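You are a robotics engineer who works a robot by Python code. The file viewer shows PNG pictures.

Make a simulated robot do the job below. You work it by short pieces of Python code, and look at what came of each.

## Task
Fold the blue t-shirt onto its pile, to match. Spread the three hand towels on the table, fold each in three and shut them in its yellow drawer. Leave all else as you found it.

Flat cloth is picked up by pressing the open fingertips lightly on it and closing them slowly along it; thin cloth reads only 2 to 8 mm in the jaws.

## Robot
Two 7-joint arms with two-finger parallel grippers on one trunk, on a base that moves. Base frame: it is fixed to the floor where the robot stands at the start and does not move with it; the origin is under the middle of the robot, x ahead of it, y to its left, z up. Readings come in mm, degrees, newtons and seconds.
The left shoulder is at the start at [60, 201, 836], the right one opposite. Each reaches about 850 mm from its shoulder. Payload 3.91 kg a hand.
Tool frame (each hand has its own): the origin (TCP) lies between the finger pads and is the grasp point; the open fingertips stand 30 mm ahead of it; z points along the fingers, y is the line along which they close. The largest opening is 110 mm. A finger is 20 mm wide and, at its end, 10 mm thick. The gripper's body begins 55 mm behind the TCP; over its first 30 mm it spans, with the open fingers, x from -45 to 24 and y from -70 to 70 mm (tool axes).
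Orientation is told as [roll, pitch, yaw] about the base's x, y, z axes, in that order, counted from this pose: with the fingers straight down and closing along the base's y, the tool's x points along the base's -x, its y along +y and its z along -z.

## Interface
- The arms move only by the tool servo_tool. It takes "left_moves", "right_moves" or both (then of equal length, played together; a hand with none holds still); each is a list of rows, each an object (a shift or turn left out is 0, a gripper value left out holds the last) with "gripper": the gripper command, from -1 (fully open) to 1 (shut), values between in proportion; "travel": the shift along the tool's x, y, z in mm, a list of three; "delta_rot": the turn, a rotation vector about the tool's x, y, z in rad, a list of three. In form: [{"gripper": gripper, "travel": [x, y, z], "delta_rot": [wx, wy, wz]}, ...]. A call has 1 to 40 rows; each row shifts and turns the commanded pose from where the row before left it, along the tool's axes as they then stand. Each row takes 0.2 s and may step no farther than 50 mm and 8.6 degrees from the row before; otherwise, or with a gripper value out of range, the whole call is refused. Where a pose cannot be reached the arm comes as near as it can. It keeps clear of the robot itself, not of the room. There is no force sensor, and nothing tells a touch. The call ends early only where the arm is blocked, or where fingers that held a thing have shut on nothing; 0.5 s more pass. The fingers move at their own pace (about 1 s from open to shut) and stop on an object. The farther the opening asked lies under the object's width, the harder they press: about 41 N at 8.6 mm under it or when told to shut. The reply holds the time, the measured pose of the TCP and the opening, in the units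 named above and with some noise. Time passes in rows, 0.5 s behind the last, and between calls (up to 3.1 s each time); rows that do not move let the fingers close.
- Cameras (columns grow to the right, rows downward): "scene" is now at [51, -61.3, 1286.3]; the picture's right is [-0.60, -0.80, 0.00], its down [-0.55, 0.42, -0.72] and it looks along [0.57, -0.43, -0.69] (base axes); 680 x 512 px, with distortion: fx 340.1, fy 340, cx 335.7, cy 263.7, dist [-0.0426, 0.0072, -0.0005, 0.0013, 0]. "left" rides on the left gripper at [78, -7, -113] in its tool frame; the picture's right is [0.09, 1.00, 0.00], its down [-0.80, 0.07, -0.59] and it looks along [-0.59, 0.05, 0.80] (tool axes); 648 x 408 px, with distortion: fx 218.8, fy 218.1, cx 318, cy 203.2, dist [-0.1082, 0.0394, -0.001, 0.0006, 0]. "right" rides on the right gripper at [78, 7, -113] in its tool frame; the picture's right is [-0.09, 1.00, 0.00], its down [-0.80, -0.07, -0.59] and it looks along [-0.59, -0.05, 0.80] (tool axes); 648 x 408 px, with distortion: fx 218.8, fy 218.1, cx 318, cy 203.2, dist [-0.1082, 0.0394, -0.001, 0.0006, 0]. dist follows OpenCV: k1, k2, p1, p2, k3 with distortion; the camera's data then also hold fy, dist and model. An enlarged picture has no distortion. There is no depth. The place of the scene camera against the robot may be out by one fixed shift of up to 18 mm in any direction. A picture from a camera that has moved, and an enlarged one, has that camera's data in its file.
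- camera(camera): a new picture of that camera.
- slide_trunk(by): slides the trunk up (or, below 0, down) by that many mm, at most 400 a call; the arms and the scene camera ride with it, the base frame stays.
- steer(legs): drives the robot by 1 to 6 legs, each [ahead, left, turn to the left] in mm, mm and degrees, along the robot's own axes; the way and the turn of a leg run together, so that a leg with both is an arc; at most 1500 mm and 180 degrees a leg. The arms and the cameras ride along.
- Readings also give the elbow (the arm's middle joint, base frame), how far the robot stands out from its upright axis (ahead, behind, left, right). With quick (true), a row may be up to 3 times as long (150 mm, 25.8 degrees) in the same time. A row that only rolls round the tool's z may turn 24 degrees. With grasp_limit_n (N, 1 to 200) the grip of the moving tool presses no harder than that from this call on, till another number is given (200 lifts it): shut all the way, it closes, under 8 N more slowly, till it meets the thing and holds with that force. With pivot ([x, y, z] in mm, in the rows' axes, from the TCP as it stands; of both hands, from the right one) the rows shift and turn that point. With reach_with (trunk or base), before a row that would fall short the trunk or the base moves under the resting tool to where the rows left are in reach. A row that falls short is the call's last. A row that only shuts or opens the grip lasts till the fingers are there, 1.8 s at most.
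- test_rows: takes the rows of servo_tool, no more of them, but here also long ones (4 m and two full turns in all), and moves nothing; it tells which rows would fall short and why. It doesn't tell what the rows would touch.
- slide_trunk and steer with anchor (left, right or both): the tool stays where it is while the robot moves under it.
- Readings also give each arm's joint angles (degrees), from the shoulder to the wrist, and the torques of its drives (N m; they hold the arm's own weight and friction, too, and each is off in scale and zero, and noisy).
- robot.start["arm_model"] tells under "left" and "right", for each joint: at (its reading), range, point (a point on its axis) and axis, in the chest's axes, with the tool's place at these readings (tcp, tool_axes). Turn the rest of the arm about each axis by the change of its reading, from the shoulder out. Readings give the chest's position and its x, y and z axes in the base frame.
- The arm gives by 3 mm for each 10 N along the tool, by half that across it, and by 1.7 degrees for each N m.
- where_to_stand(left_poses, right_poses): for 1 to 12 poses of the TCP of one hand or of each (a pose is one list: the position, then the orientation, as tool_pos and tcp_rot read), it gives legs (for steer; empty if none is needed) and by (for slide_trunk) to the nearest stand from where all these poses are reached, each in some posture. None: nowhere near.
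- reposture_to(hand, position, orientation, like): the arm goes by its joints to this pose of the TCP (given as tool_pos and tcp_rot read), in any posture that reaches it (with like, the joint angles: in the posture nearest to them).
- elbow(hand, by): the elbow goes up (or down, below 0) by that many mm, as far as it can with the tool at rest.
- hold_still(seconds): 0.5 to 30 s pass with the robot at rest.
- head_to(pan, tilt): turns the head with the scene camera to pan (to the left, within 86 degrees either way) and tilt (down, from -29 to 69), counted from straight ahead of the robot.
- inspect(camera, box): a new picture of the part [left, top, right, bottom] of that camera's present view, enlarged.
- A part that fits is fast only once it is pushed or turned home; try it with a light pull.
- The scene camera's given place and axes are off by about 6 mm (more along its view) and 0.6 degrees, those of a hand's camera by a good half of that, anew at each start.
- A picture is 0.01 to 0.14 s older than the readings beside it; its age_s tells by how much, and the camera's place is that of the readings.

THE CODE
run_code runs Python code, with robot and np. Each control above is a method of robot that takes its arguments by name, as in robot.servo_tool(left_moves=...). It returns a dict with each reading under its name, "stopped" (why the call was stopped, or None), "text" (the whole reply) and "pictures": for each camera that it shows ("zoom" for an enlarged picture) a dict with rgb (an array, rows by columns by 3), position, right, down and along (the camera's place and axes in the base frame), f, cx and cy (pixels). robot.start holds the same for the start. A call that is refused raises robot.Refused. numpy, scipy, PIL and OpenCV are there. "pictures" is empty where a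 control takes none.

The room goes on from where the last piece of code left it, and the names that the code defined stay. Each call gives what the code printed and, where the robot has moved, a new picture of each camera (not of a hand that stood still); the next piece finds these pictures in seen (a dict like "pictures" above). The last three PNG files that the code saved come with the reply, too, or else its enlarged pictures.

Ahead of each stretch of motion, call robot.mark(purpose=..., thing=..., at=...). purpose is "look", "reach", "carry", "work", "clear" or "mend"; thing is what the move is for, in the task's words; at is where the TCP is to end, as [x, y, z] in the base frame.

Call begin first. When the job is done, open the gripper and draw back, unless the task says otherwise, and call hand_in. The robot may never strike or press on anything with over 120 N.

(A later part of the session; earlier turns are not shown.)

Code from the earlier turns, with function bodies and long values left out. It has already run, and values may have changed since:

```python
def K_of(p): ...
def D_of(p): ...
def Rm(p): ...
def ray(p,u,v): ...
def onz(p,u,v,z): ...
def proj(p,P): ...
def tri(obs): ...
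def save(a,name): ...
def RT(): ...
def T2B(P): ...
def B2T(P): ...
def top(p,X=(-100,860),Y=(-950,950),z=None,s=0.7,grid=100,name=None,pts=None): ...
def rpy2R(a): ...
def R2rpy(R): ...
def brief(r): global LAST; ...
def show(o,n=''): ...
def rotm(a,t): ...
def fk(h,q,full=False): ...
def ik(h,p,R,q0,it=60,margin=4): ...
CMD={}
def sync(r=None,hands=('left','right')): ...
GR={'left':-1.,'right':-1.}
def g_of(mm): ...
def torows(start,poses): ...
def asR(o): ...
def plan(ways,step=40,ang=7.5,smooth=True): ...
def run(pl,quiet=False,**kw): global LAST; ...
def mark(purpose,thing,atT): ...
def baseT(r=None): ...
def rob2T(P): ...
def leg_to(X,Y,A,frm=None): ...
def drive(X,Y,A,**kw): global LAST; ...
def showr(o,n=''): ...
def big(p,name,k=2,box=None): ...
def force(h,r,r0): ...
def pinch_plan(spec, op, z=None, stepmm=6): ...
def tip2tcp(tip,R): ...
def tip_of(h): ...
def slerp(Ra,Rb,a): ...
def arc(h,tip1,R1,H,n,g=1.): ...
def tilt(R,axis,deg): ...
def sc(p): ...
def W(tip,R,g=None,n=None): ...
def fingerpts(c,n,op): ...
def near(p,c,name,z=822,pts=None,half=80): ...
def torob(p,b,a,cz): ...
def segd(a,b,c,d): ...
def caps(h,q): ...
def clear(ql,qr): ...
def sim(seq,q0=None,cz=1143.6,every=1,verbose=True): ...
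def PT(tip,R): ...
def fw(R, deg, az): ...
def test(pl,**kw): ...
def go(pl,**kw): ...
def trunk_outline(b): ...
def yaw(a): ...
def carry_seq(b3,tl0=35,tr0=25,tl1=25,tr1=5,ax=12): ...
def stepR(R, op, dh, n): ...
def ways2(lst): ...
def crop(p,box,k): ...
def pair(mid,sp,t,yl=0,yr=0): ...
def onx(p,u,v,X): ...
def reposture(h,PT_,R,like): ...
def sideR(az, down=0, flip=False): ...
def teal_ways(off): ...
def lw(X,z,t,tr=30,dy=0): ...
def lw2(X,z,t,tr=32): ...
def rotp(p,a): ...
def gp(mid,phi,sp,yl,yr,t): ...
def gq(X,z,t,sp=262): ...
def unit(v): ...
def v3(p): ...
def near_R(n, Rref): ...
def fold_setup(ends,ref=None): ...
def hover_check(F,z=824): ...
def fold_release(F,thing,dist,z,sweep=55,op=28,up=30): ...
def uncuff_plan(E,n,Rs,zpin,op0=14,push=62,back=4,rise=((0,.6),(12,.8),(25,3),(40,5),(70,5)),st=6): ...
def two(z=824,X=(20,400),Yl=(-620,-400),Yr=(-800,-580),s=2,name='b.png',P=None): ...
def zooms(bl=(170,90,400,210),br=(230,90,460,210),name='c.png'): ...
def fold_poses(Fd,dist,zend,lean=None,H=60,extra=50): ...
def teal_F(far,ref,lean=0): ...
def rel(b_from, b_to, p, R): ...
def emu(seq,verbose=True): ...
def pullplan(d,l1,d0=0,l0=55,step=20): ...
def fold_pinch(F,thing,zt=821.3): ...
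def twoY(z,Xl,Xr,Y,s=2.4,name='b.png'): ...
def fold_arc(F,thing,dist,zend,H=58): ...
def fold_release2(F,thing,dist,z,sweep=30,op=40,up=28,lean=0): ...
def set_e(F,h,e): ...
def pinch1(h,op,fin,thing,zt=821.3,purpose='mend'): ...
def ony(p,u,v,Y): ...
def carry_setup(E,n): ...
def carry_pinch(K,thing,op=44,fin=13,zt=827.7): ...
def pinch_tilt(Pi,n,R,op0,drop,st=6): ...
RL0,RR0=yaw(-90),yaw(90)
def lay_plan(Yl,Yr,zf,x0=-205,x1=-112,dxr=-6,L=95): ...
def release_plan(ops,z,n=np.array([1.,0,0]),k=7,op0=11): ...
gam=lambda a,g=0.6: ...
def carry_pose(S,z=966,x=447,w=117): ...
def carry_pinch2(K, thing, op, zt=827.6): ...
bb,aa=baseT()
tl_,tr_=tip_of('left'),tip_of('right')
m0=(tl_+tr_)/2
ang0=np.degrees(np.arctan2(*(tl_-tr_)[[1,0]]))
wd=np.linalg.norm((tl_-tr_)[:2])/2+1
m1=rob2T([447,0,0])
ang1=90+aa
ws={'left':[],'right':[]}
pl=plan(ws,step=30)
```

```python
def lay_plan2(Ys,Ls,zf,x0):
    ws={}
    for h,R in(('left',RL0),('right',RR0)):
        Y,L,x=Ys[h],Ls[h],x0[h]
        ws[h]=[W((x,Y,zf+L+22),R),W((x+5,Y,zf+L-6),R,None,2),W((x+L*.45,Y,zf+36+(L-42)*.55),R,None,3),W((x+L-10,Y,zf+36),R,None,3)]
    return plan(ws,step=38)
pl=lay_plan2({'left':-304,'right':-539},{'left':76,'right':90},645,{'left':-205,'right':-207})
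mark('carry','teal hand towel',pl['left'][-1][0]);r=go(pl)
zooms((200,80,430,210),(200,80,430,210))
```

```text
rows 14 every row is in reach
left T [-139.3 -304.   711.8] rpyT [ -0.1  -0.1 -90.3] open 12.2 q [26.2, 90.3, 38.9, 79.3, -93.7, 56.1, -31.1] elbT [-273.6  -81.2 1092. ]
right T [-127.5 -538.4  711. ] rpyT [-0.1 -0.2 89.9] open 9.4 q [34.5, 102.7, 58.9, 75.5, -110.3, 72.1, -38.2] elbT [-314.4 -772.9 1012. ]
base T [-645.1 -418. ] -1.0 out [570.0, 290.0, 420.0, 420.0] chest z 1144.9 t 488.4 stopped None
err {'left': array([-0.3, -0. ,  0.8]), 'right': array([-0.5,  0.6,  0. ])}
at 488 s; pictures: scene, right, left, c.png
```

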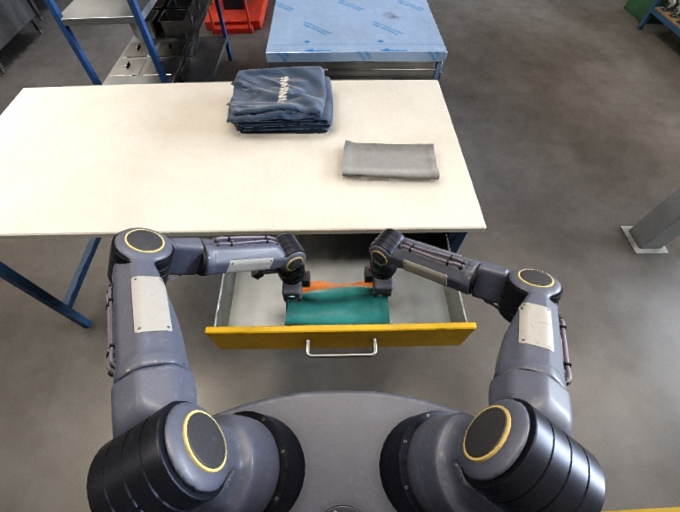

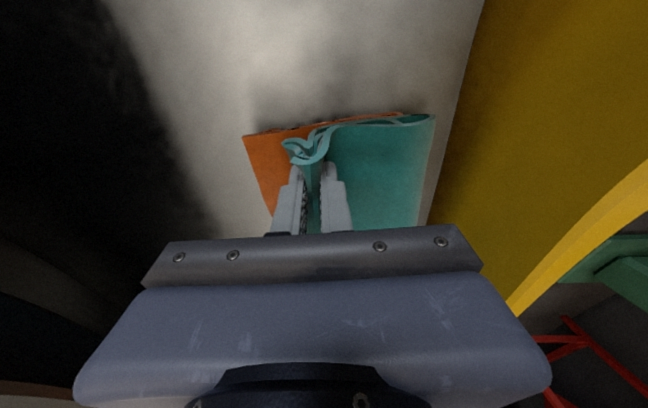

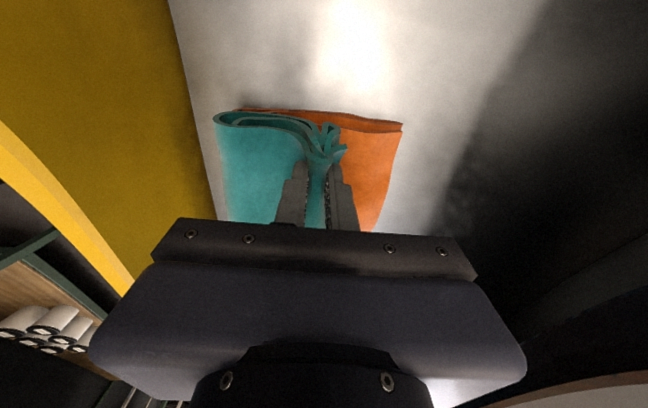

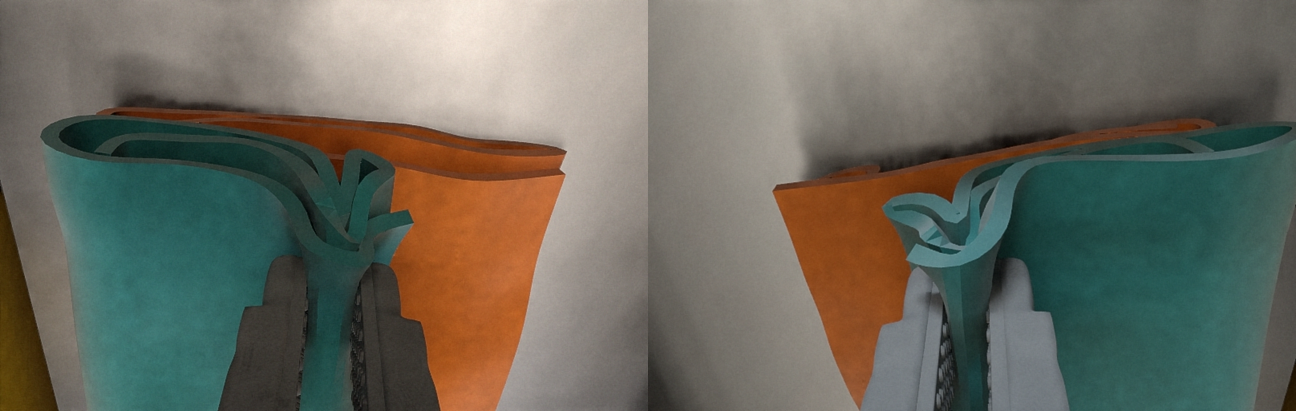

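```python
pl=plan({h:[(CMD[h][0]+[15,0,1],None,None,2),(CMD[h][0]+[12,0,-8],None,None,2),(CMD[h][0]+[6,0,-23],None,None,3)] for h in('left','right')})
mark('carry','teal hand towel',pl['left'][-1][0]);r=go(pl)
zooms((200,80,430,210),(200,80,430,210))
```

```text
rows 7 every row is in reach
left T [-131.7 -304.5  691.4] rpyT [  0.2  -0.2 -90.3] open 12.2 q [26.0, 93.4, 38.7, 75.0, -94.4, 55.0, -33.2] elbT [-274.6  -87.8 1075. ]
right T [-120.6 -538.4  689. ] rpyT [-0.1 -0.3 90. ] open 9.4 q [33.3, 104.5, 57.5, 70.7, -110.0, 69.3, -40.4] elbT [-312.3 -762.8 1003. ]
base T [-645.1 -418. ] -1.0 out [580.0, 290.0, 420.0, 410.0] chest z 1144.2 t 490.3 stopped None
err {'left': array([ 1.3, -0.5,  3.4]), 'right': array([0.4, 0.6, 1. ])}
at 490 s; pictures: scene, right, left, c.png
```

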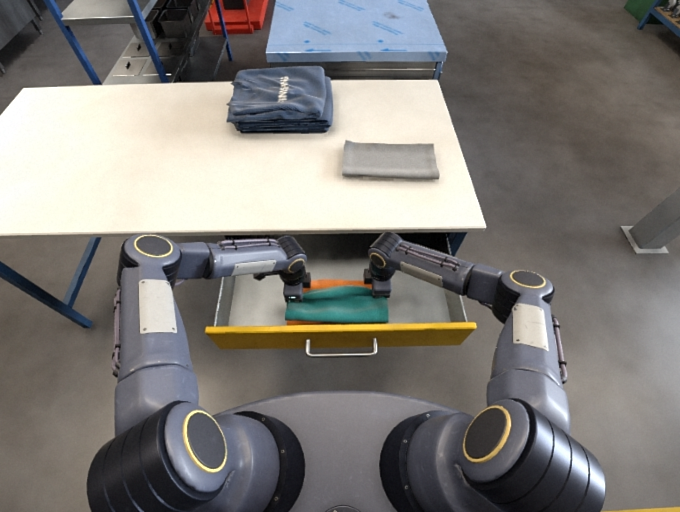

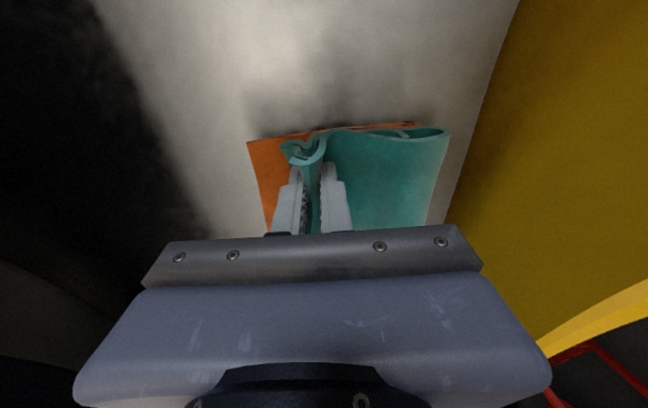

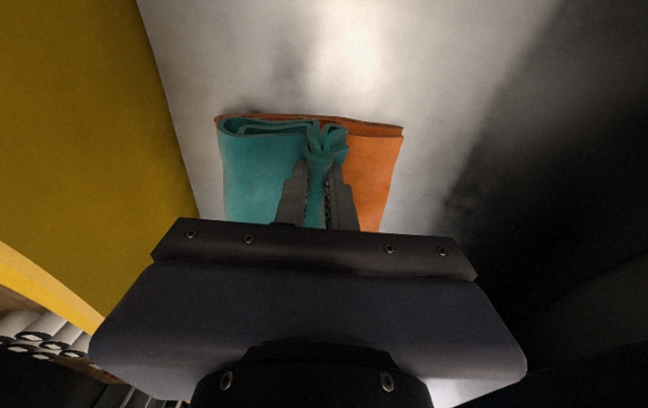

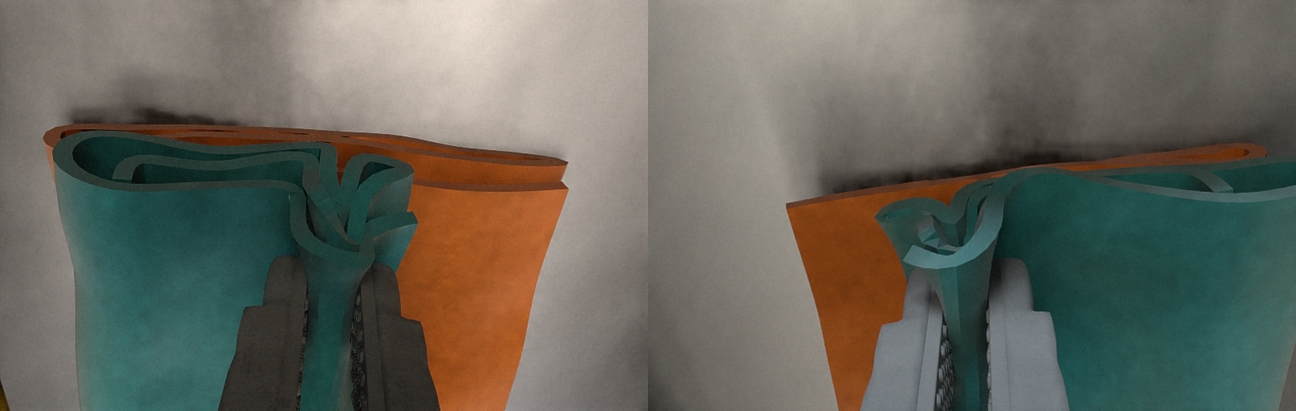

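```python
def unpinch(zs,drops,op1,st=6):
    out={}
    for h,R in(('left',RL0),('right',RR0)):
        n=np.array([-1.,0,0]);Pi=tip_of(h)+n*10.5;z0=Pi[2];o=[]
        ops=list(np.arange(17,op1+.1,st))
        for i,op in enumerate([None]+ops):
            oo=op or 11;al=np.arcsin(drops[h]/(max(oo,26)+10));Rt=fw(R,np.degrees(al),180)
            P=Pi.copy();P[2]=z0+(zs[h]-z0)*min(1,(i+.5)/3.5)
            tip=P-(n*np.cos(al)+np.array([0,0,np.sin(al)]))*(oo+10)/2
            o.append((tip2tcp(tip,Rt),Rt,g_of(op) if op else GR[h]))
        out[h]=o
    return out
pl=unpinch({'left':651.5,'right':652},{'left':1,'right':2.5},59)
mark('work','teal hand towel',pl['left'][-1][0]);r=go(pl)
zooms((200,80,430,210),(200,80,430,210))
```

```text
rows 9 every row is in reach
left T [-108.9 -303.9  682.4] rpyT [ -1.2  -0.1 -89.8] open 58.8 q [24.2, 96.1, 39.8, 66.4, -90.1, 56.5, -39.9] elbT [-270.8 -103.4 1062.9]
right T [ -96.6 -539.   682.7] rpyT [ 2.4  0.1 89.9] open 59.5 q [28.5, 105.6, 58.2, 60.2, -104.6, 69.7, -47.0] elbT [-300.2 -738.  1006. ]
base T [-645.1 -418. ] -1.0 out [610.0, 290.0, 400.0, 390.0] chest z 1144.1 t 492.6 stopped None
err {'left': array([-0.4,  0.1,  1.4]), 'right': array([-0.7,  0. ,  2. ])}
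at 493 s; pictures: scene, right, left, c.png
```

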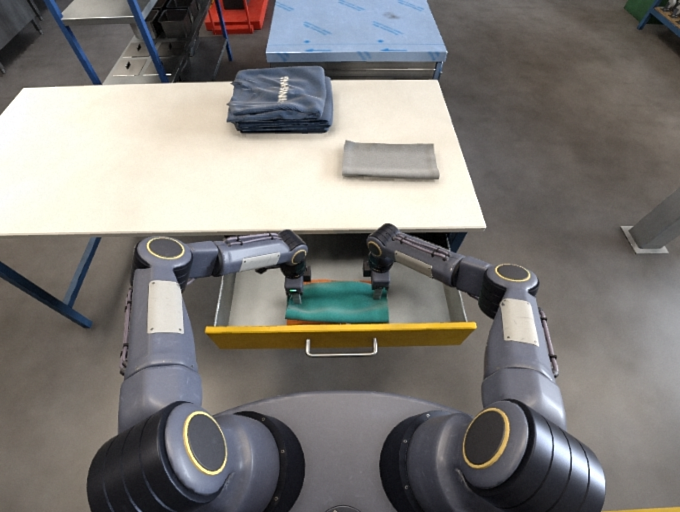

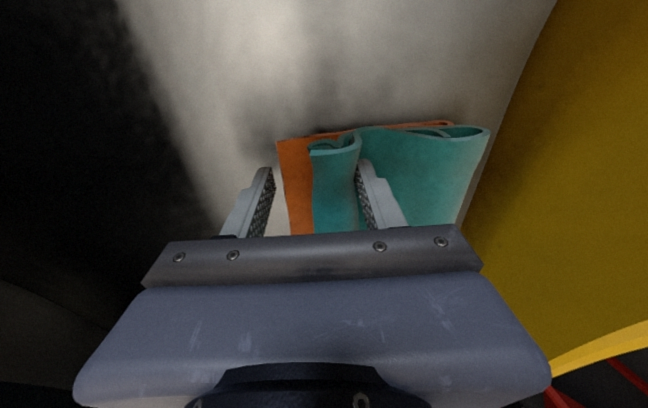

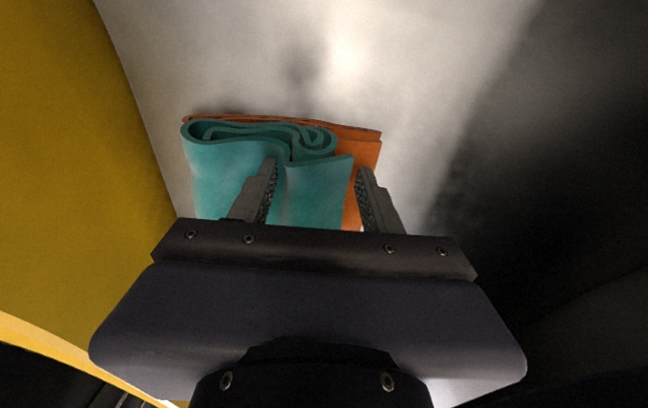

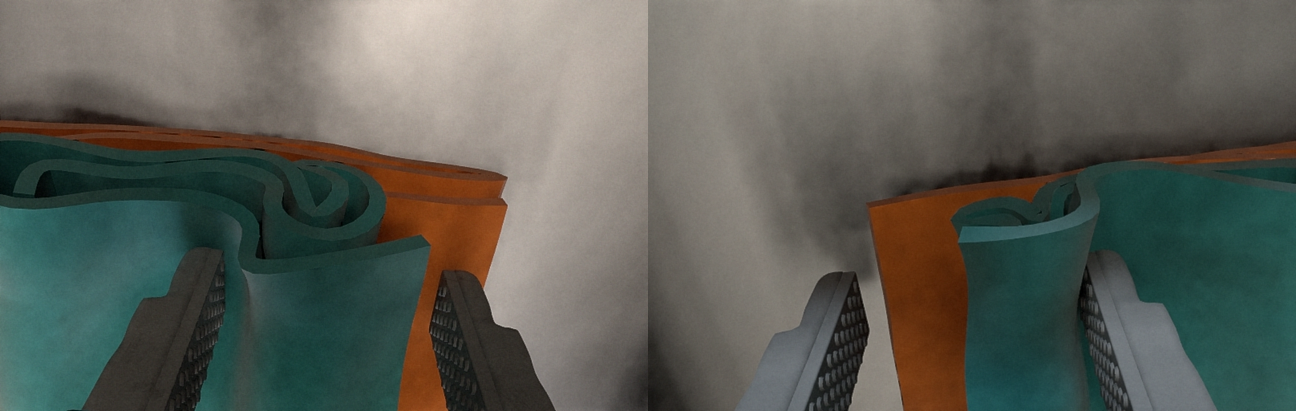

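```python
pl=plan({h:[(CMD[h][0]+[-6,0,16],None,None,2),(CMD[h][0]+[-14,0,42],R,None,2)] for h,R in(('left',RL0),('right',RR0))},step=30)
mark('clear','teal hand towel',pl['left'][-1][0]);r=go(pl)
two(z=655,X=(-260,-30),Yl=(-400,-240),Yr=(-600,-440),s=3);zooms((180,80,410,210),(240,80,470,210))
zs=robot.inspect(camera='scene',box=[270,255,410,345])['pictures']['zoom'];save(zs['rgb'],'a.png')
```

```text
rows 4 every row is in reach
left T [-123.1 -303.   723.4] rpyT [  0.   -0.1 -89.8] open 58.8 q [25.6, 89.8, 40.7, 76.9, -91.7, 57.8, -33.6] elbT [-272.   -82.8 1096. ]
right T [-110.5 -538.9  723.4] rpyT [ 0.1  0.3 89.9] open 59.5 q [31.6, 100.6, 58.6, 72.4, -106.6, 72.1, -39.8] elbT [-303.2 -765.1 1027. ]
base T [-645.1 -418. ] -1.0 out [590.0, 290.0, 420.0, 410.0] chest z 1144.4 t 493.7 stopped None
err {'left': array([-0.5,  1. ,  0.4]), 'right': array([-0.5,  0.1,  0.7])}
at 494 s; pictures: scene, right, left, b.png, c.png, a.png
```

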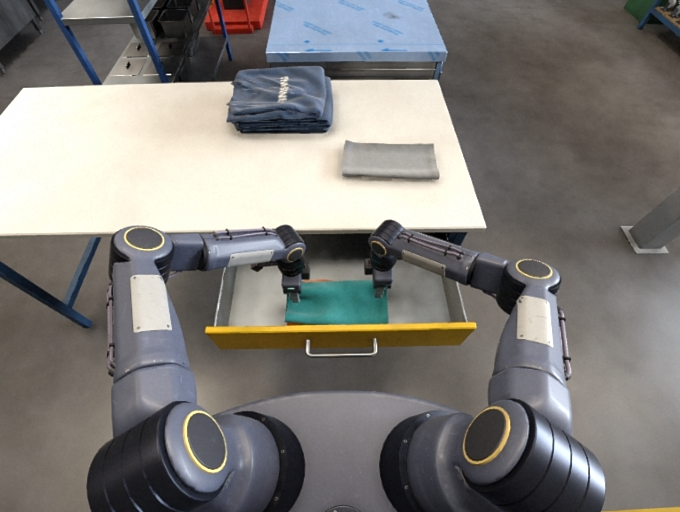

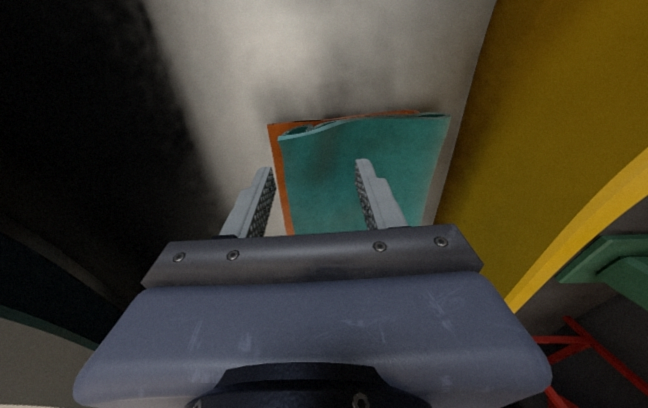

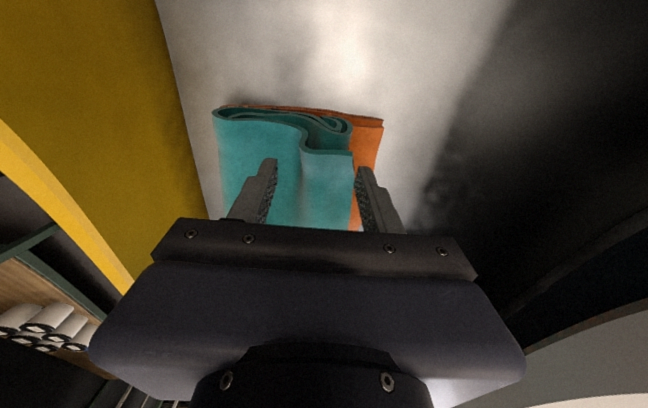

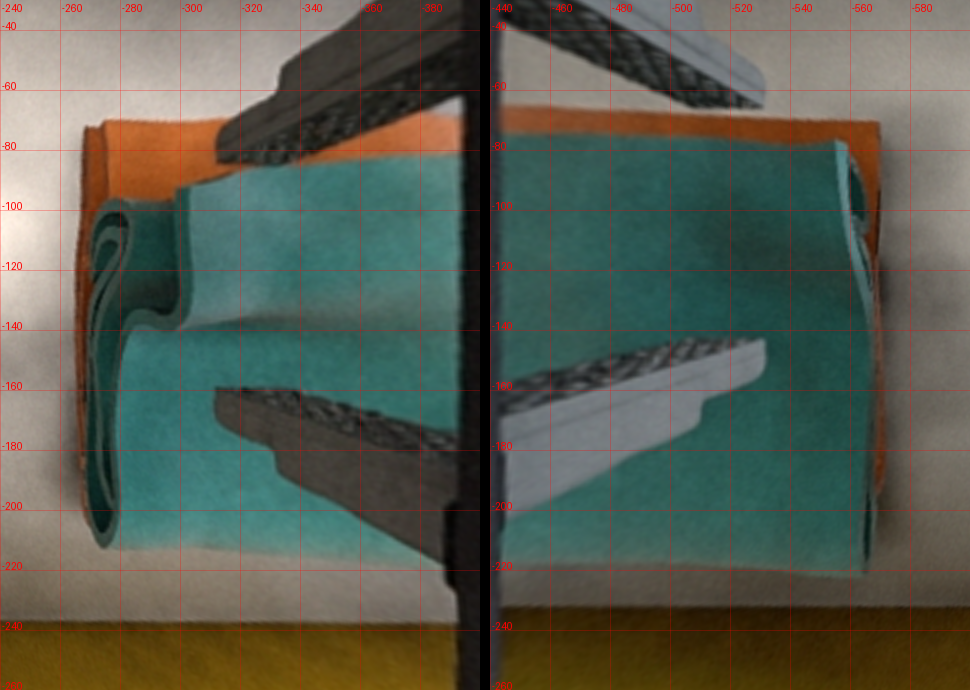

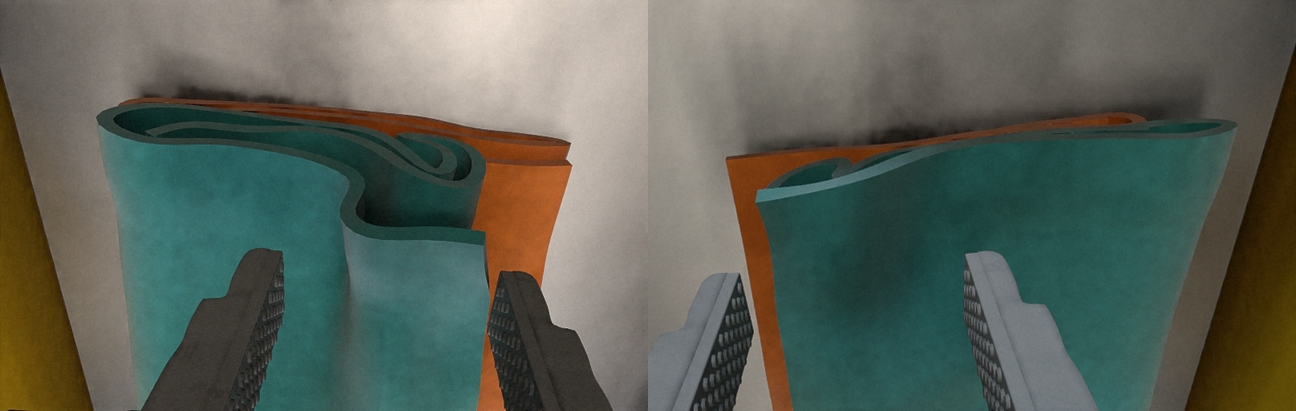

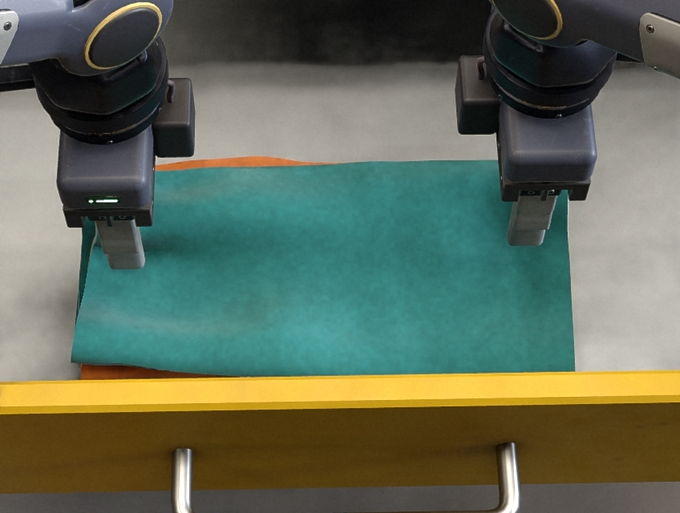

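```python
def pinch_scoop(Pi,n,R,op0,drop0,drop1=0,st=5):
    """inner fingertip centre Pi stays; the outer finger starts drop0 lower and rises to drop1 as it closes"""
    az=np.degrees(np.arctan2(n[1],n[0]));o=[]
    for op in list(np.arange(op0,15.9,-st))+[0,0,0]:
        oo=max(op,11);dr=np.interp(oo,[18,op0-8],[drop1,drop0]);al=np.arcsin(dr/(max(oo,18)+10));Rt=fw(R,np.degrees(al),az)
        tip=Pi-(n*np.cos(al)+np.array([0,0,np.sin(al)]))*(oo+10)/2
        o.append((tip2tcp(tip,Rt),Rt,g_of(op)))
    return o
nS=np.array([0,-1.,0]);O=pinch_scoop(np.array([-166,-314,650.5]),nS,yaw(-179.9),45,6)
pl=plan({'left':[(CMD['left'][0]+[-25,8,8],yaw(-135),None),(O[0][0]+[0,0,32],O[0][1],O[0][2])]},step=30,ang=8.4)
mark('mend','teal hand towel',O[0][0]);r=go(pl)
p=robot.camera(camera='left')['pictures']['left'];c=O[0][0]*[1,1,0];near(p,c,'a.png',z=655,pts=fingerpts(np.array([-166,-286.5,0]),nS,45),half=90)
zl=robot.inspect(camera='left',box=[200,60,440,230])['pictures']['zoom'];save(gam(zl['rgb'],.75),'b.png')
```

```text
rows 12 every row is in reach
left T [-166.2 -282.8  709.6] rpyT [  6.5   0.  179.8] open 44.6 q [33.5, 87.3, 37.9, 86.8, -93.8, 49.0, -122.7] elbT [-295.1  -39.8 1096. ]
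right T [-110.3 -538.7  723.1] rpyT [ 0.2  0.3 89.9] open 59.5 q [31.5, 100.6, 58.6, 72.3, -106.5, 72.1, -39.9] elbT [-303.2 -765.1 1026. ]
base T [-645.1 -418. ] -1.0 out [590.0, 290.0, 460.0, 410.0] chest z 1144.1 t 496.5 stopped None
err {'left': array([-0.2,  0.5,  0.3])}
at 497 s; pictures: scene, left, a.png, b.png
```

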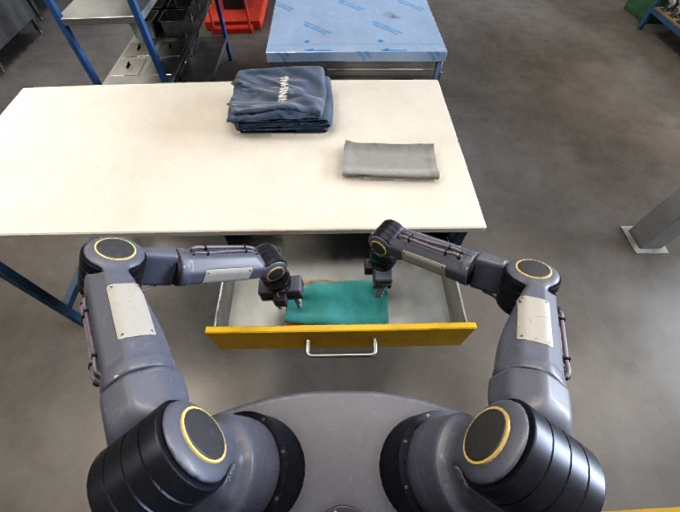

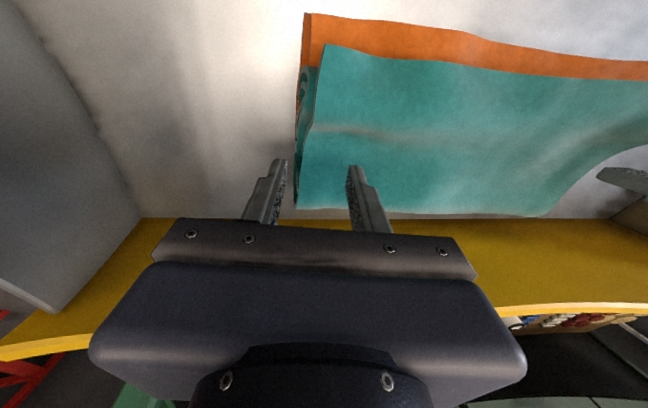

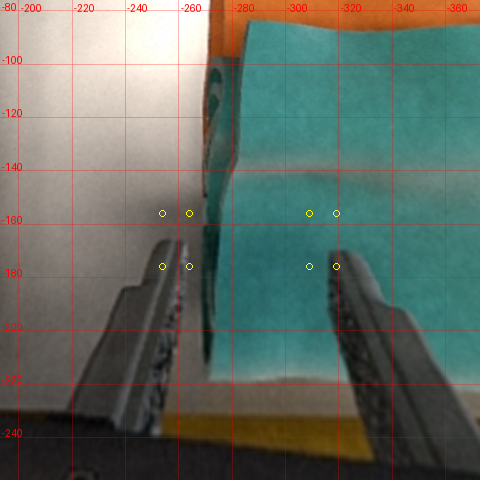

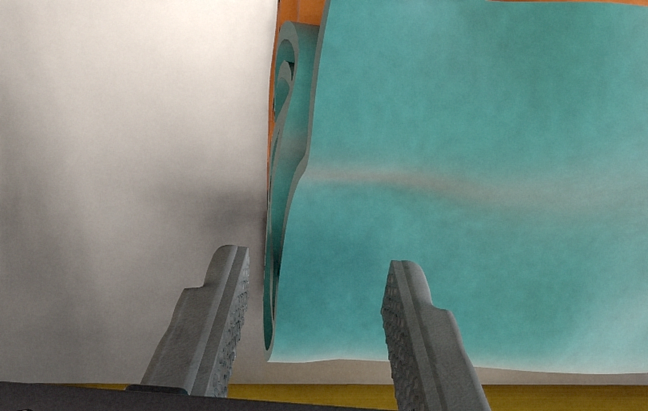

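```python
pa=plan({'left':[(O[0][0],O[0][1],None,4)]})
mark('mend','teal hand towel',O[-1][0]);r=go({'left':pa['left']+O})
zl=robot.inspect(camera='left',box=[220,40,460,220])['pictures']['zoom'];save(gam(zl['rgb'],.75),'b.png')
zs=robot.inspect(camera='scene',box=[265,265,345,335])['pictures']['zoom'];save(zs['rgb'],'a.png')
```

```text
rows 13 every row is in reach
left T [-165.5 -302.3  681.6] rpyT [  -0.2    0.  -179.8] open 8.6 q [26.7, 92.2, 34.5, 81.5, -97.5, 52.0, -115.7] elbT [-275.2  -82.7 1080. ]
right T [-110.3 -538.7  723. ] rpyT [ 0.2  0.2 89.9] open 59.5 q [31.5, 100.6, 58.6, 72.2, -106.5, 72.1, -40.0] elbT [-303.2 -765.1 1026. ]
base T [-645.1 -418. ] -1.0 out [590.0, 290.0, 420.0, 410.0] chest z 1144.2 t 499.2 stopped None
err {'left': array([0.5, 1.2, 1.1])}
at 499 s; pictures: scene, left, b.png, a.png
```

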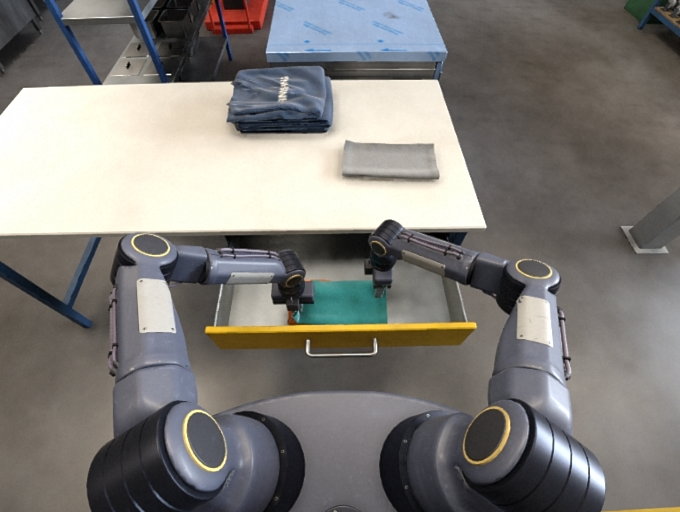

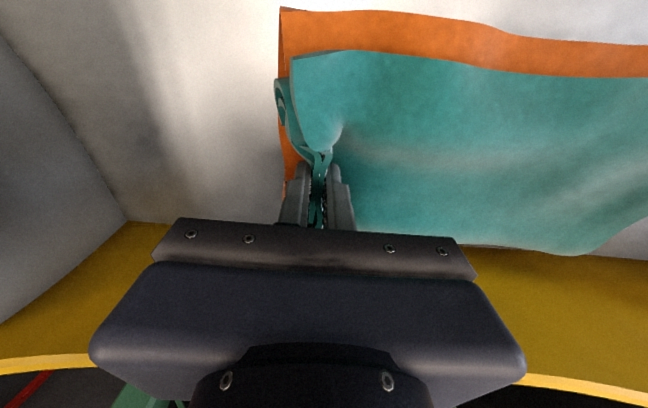

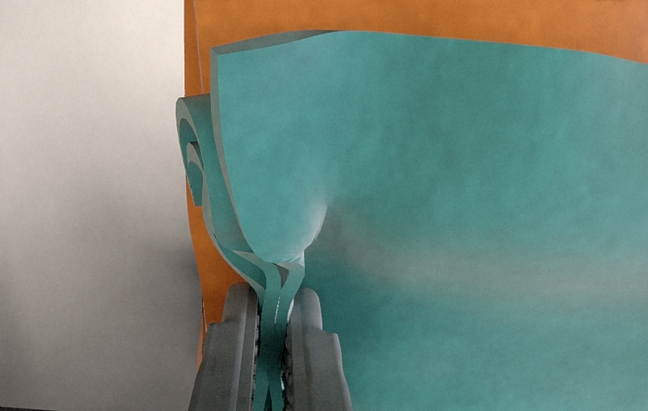

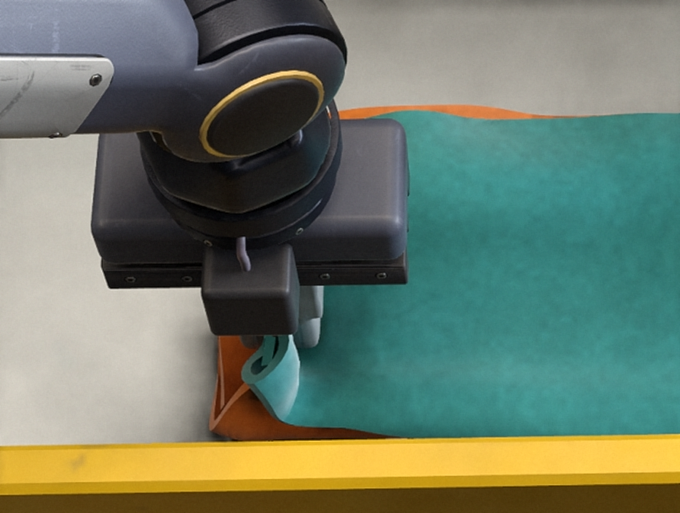

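```python
p0=CMD['left'][0].copy()
pl=plan({'left':[(p0+[-4,0,20],None,None,2),(p0+[-26,-2,38],None,None,3)]})
mark('mend','teal hand towel',pl['left'][-1][0]);r=go(pl)
zl=robot.inspect(camera='left',box=[220,20,460,200])['pictures']['zoom'];save(gam(zl['rgb'],.75),'b.png')
zs=robot.inspect(camera='scene',box=[265,265,345,335])['pictures']['zoom'];save(zs['rgb'],'a.png')
```

```text
rows 5 every row is in reach
left T [-192.5 -305.3  718.7] rpyT [  -0.2    0.  -179.7] open 8.6 q [27.4, 86.8, 35.4, 92.1, -99.2, 53.8, -108.8] elbT [-277.8  -67.8 1110. ]
right T [-110.4 -538.8  723. ] rpyT [ 0.2  0.2 89.9] open 59.5 q [31.5, 100.7, 58.6, 72.2, -106.5, 72.1, -40.0] elbT [-303.5 -764.2 1027. ]
base T [-645.1 -418. ] -1.0 out [590.0, 290.0, 430.0, 410.0] chest z 1144.8 t 500.6 stopped None
err {'left': array([-0.5,  0.2,  0.2])}
at 501 s; pictures: scene, left, b.png, a.png
```

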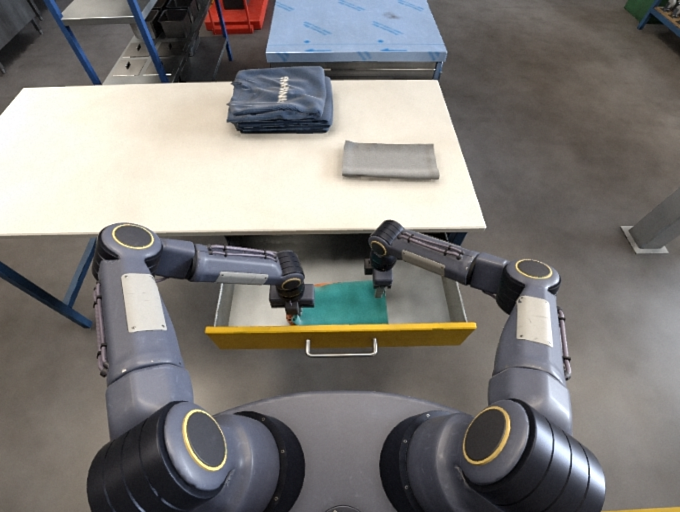

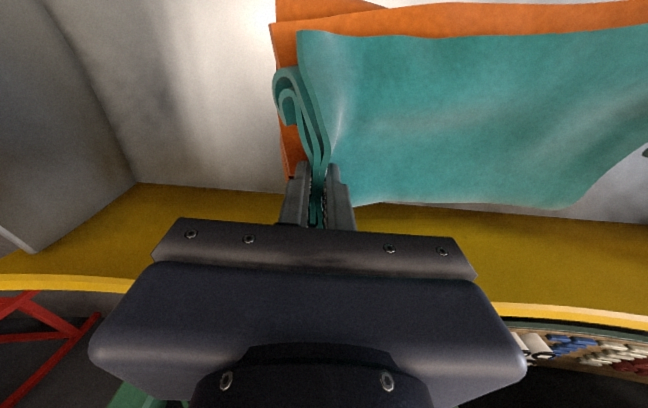

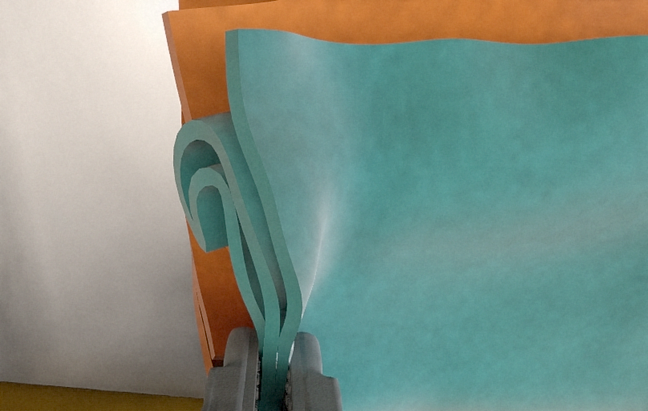

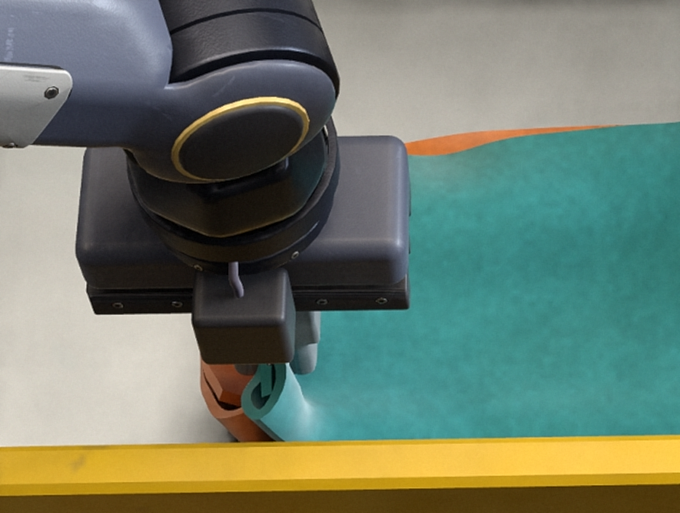

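```python
p=robot.camera(camera='left')['pictures']['left'];top(p,X=(-260,-40),Y=(-480,-230),z=645,s=3,grid=20,name='a.png')
p=robot.camera(camera='right')['pictures']['right'];top(p,X=(-260,-40),Y=(-600,-380),z=650,s=3,grid=20,name='b.png')
zl=robot.inspect(camera='left',box=[255,0,375,130])['pictures']['zoom'];save(gam(zl['rgb'],.7),'c.png')
```

```text
at 501 s; pictures: a.png, b.png, c.png
```

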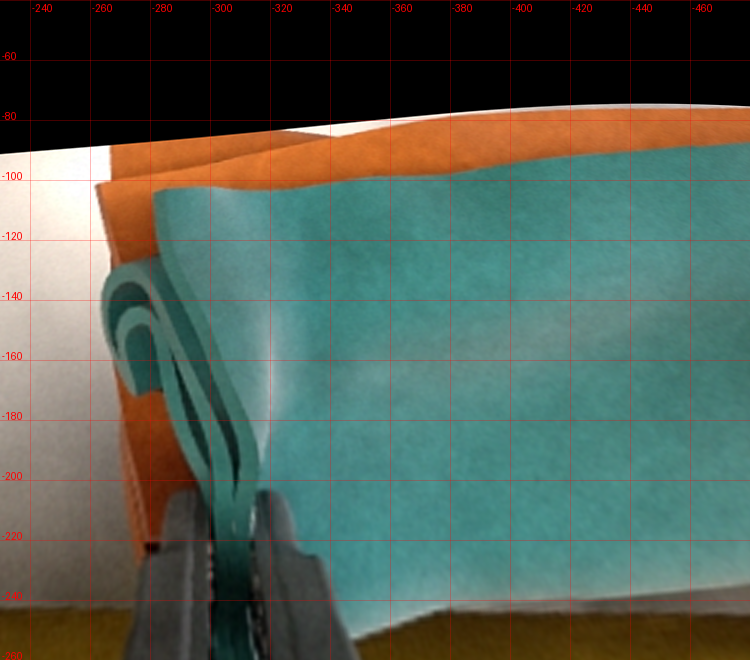

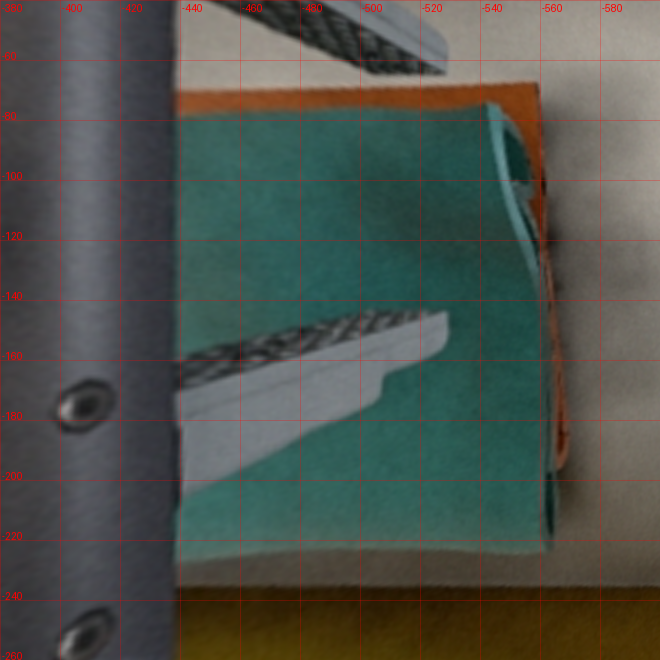

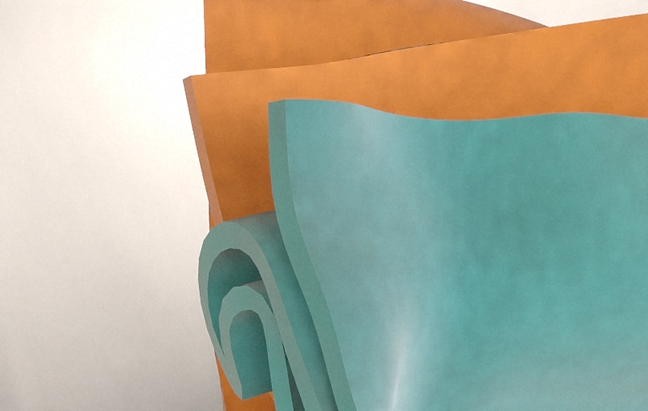

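```python
Pi=np.array([-164,-314,650.5]);Rs_=yaw(-179.9)
def scoop_pose(op,rise,g=None):
    al=-np.arcsin(rise/(op+10));Rt=fw(Rs_,np.degrees(al),-90);tip=Pi-(nS*np.cos(al)+np.array([0,0,np.sin(al)]))*(op+10)/2
    return (tip2tcp(tip,Rt),Rt,g_of(op) if g is None else g)
s0=scoop_pose(9,0,1.0)
pa=plan({'left':[(s0[0]+[-2,0,18],s0[1],None,3),(s0[0],s0[1],None,3)]})
seq=[scoop_pose(14,1),scoop_pose(19,3),scoop_pose(24,5),scoop_pose(24,6)]
mark('mend','teal hand towel',seq[-1][0]);r=go({'left':pa['left']+seq})
zl=robot.inspect(camera='left',box=[220,0,460,210])['pictures']['zoom'];save(gam(zl['rgb'],.75),'b.png')
zs=robot.inspect(camera='scene',box=[265,265,345,335])['pictures']['zoom'];save(zs['rgb'],'a.png')
```

```text
rows 10 every row is in reach
left T [-163.4 -303.3  684.4] rpyT [  -9.9    0.  -179.8] open 23.5 q [19.9, 93.0, 31.8, 79.0, -97.9, 59.1, -110.5] elbT [-260.6 -119.  1088. ]
right T [-110.3 -539.   722.8] rpyT [ 0.2  0.2 89.9] open 59.5 q [31.5, 100.6, 58.6, 72.2, -106.5, 72.1, -40.0] elbT [-303.2 -765.1 1026. ]
base T [-645.1 -418. ] -1.0 out [590.0, 290.0, 380.0, 410.0] chest z 1144.1 t 502.9 stopped None
err {'left': array([ 0.6, -0.8,  1.4])}
at 503 s; pictures: scene, left, b.png, a.png
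```

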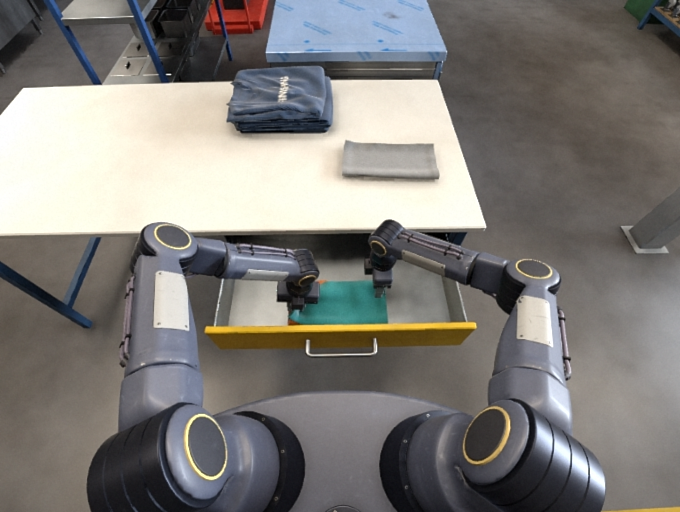

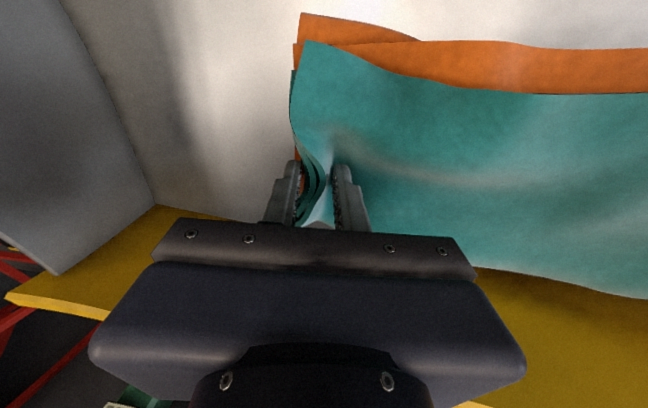

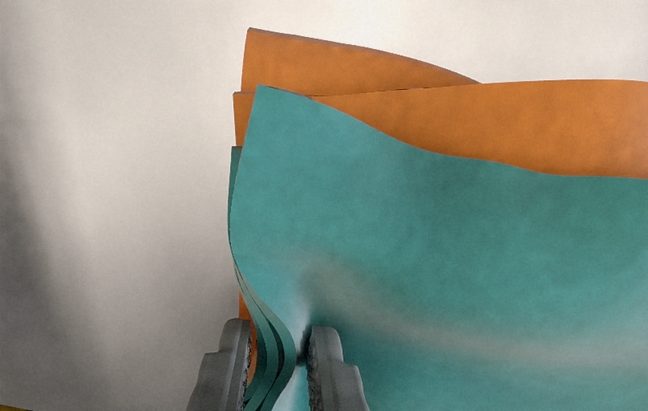

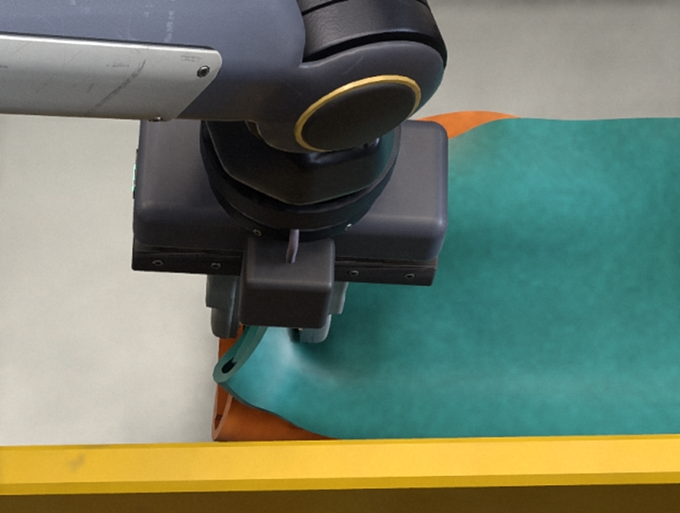

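```python
seq=[scoop_pose(32,6),scoop_pose(40,5),scoop_pose(48,4)]
e_=seq[-1];CMDs=(CMD['left'][0].copy(),CMD['left'][1].copy(),GR['left'])
CMD['left']=[e_[0],e_[1]];GR['left']=e_[2]
pa=plan({'left':[(e_[0]+[2,0,22],slerp(e_[1],Rs_,.5),None,2),(np.array([-135,-303,722.]),RL0,None)]},ang=8.4)
CMD['left']=[CMDs[0],CMDs[1]];GR['left']=CMDs[2]
mark('clear','teal hand towel',pa['left'][-1][0]);r=go({'left':seq+pa['left']})
two(z=655,X=(-260,-30),Yl=(-400,-240),Yr=(-600,-440),s=3);zooms((180,80,410,210),(240,80,470,210))
zs=robot.inspect(camera='scene',box=[270,255,410,345])['pictures']['zoom'];save(zs['rgb'],'a.png')
```

```text
rows 16 every row is in reach
left T [-134.3 -302.9  722.2] rpyT [ -0.2   0.  -90.1] open 47.5 q [26.5, 89.6, 40.7, 79.5, -93.4, 57.9, -31.7] elbT [-274.5  -78.3 1095. ]
right T [-110.2 -538.9  723. ] rpyT [ 0.2  0.2 89.9] open 59.5 q [31.5, 100.6, 58.6, 72.3, -106.5, 72.1, -39.9] elbT [-303.2 -765.1 1026. ]
base T [-645.1 -418. ] -1.0 out [590.0, 290.0, 420.0, 410.0] chest z 1144.1 t 506.5 stopped None
err {'left': array([0.7, 0.1, 0.2])}
at 506 s; pictures: scene, left, b.png, c.png, a.png
```

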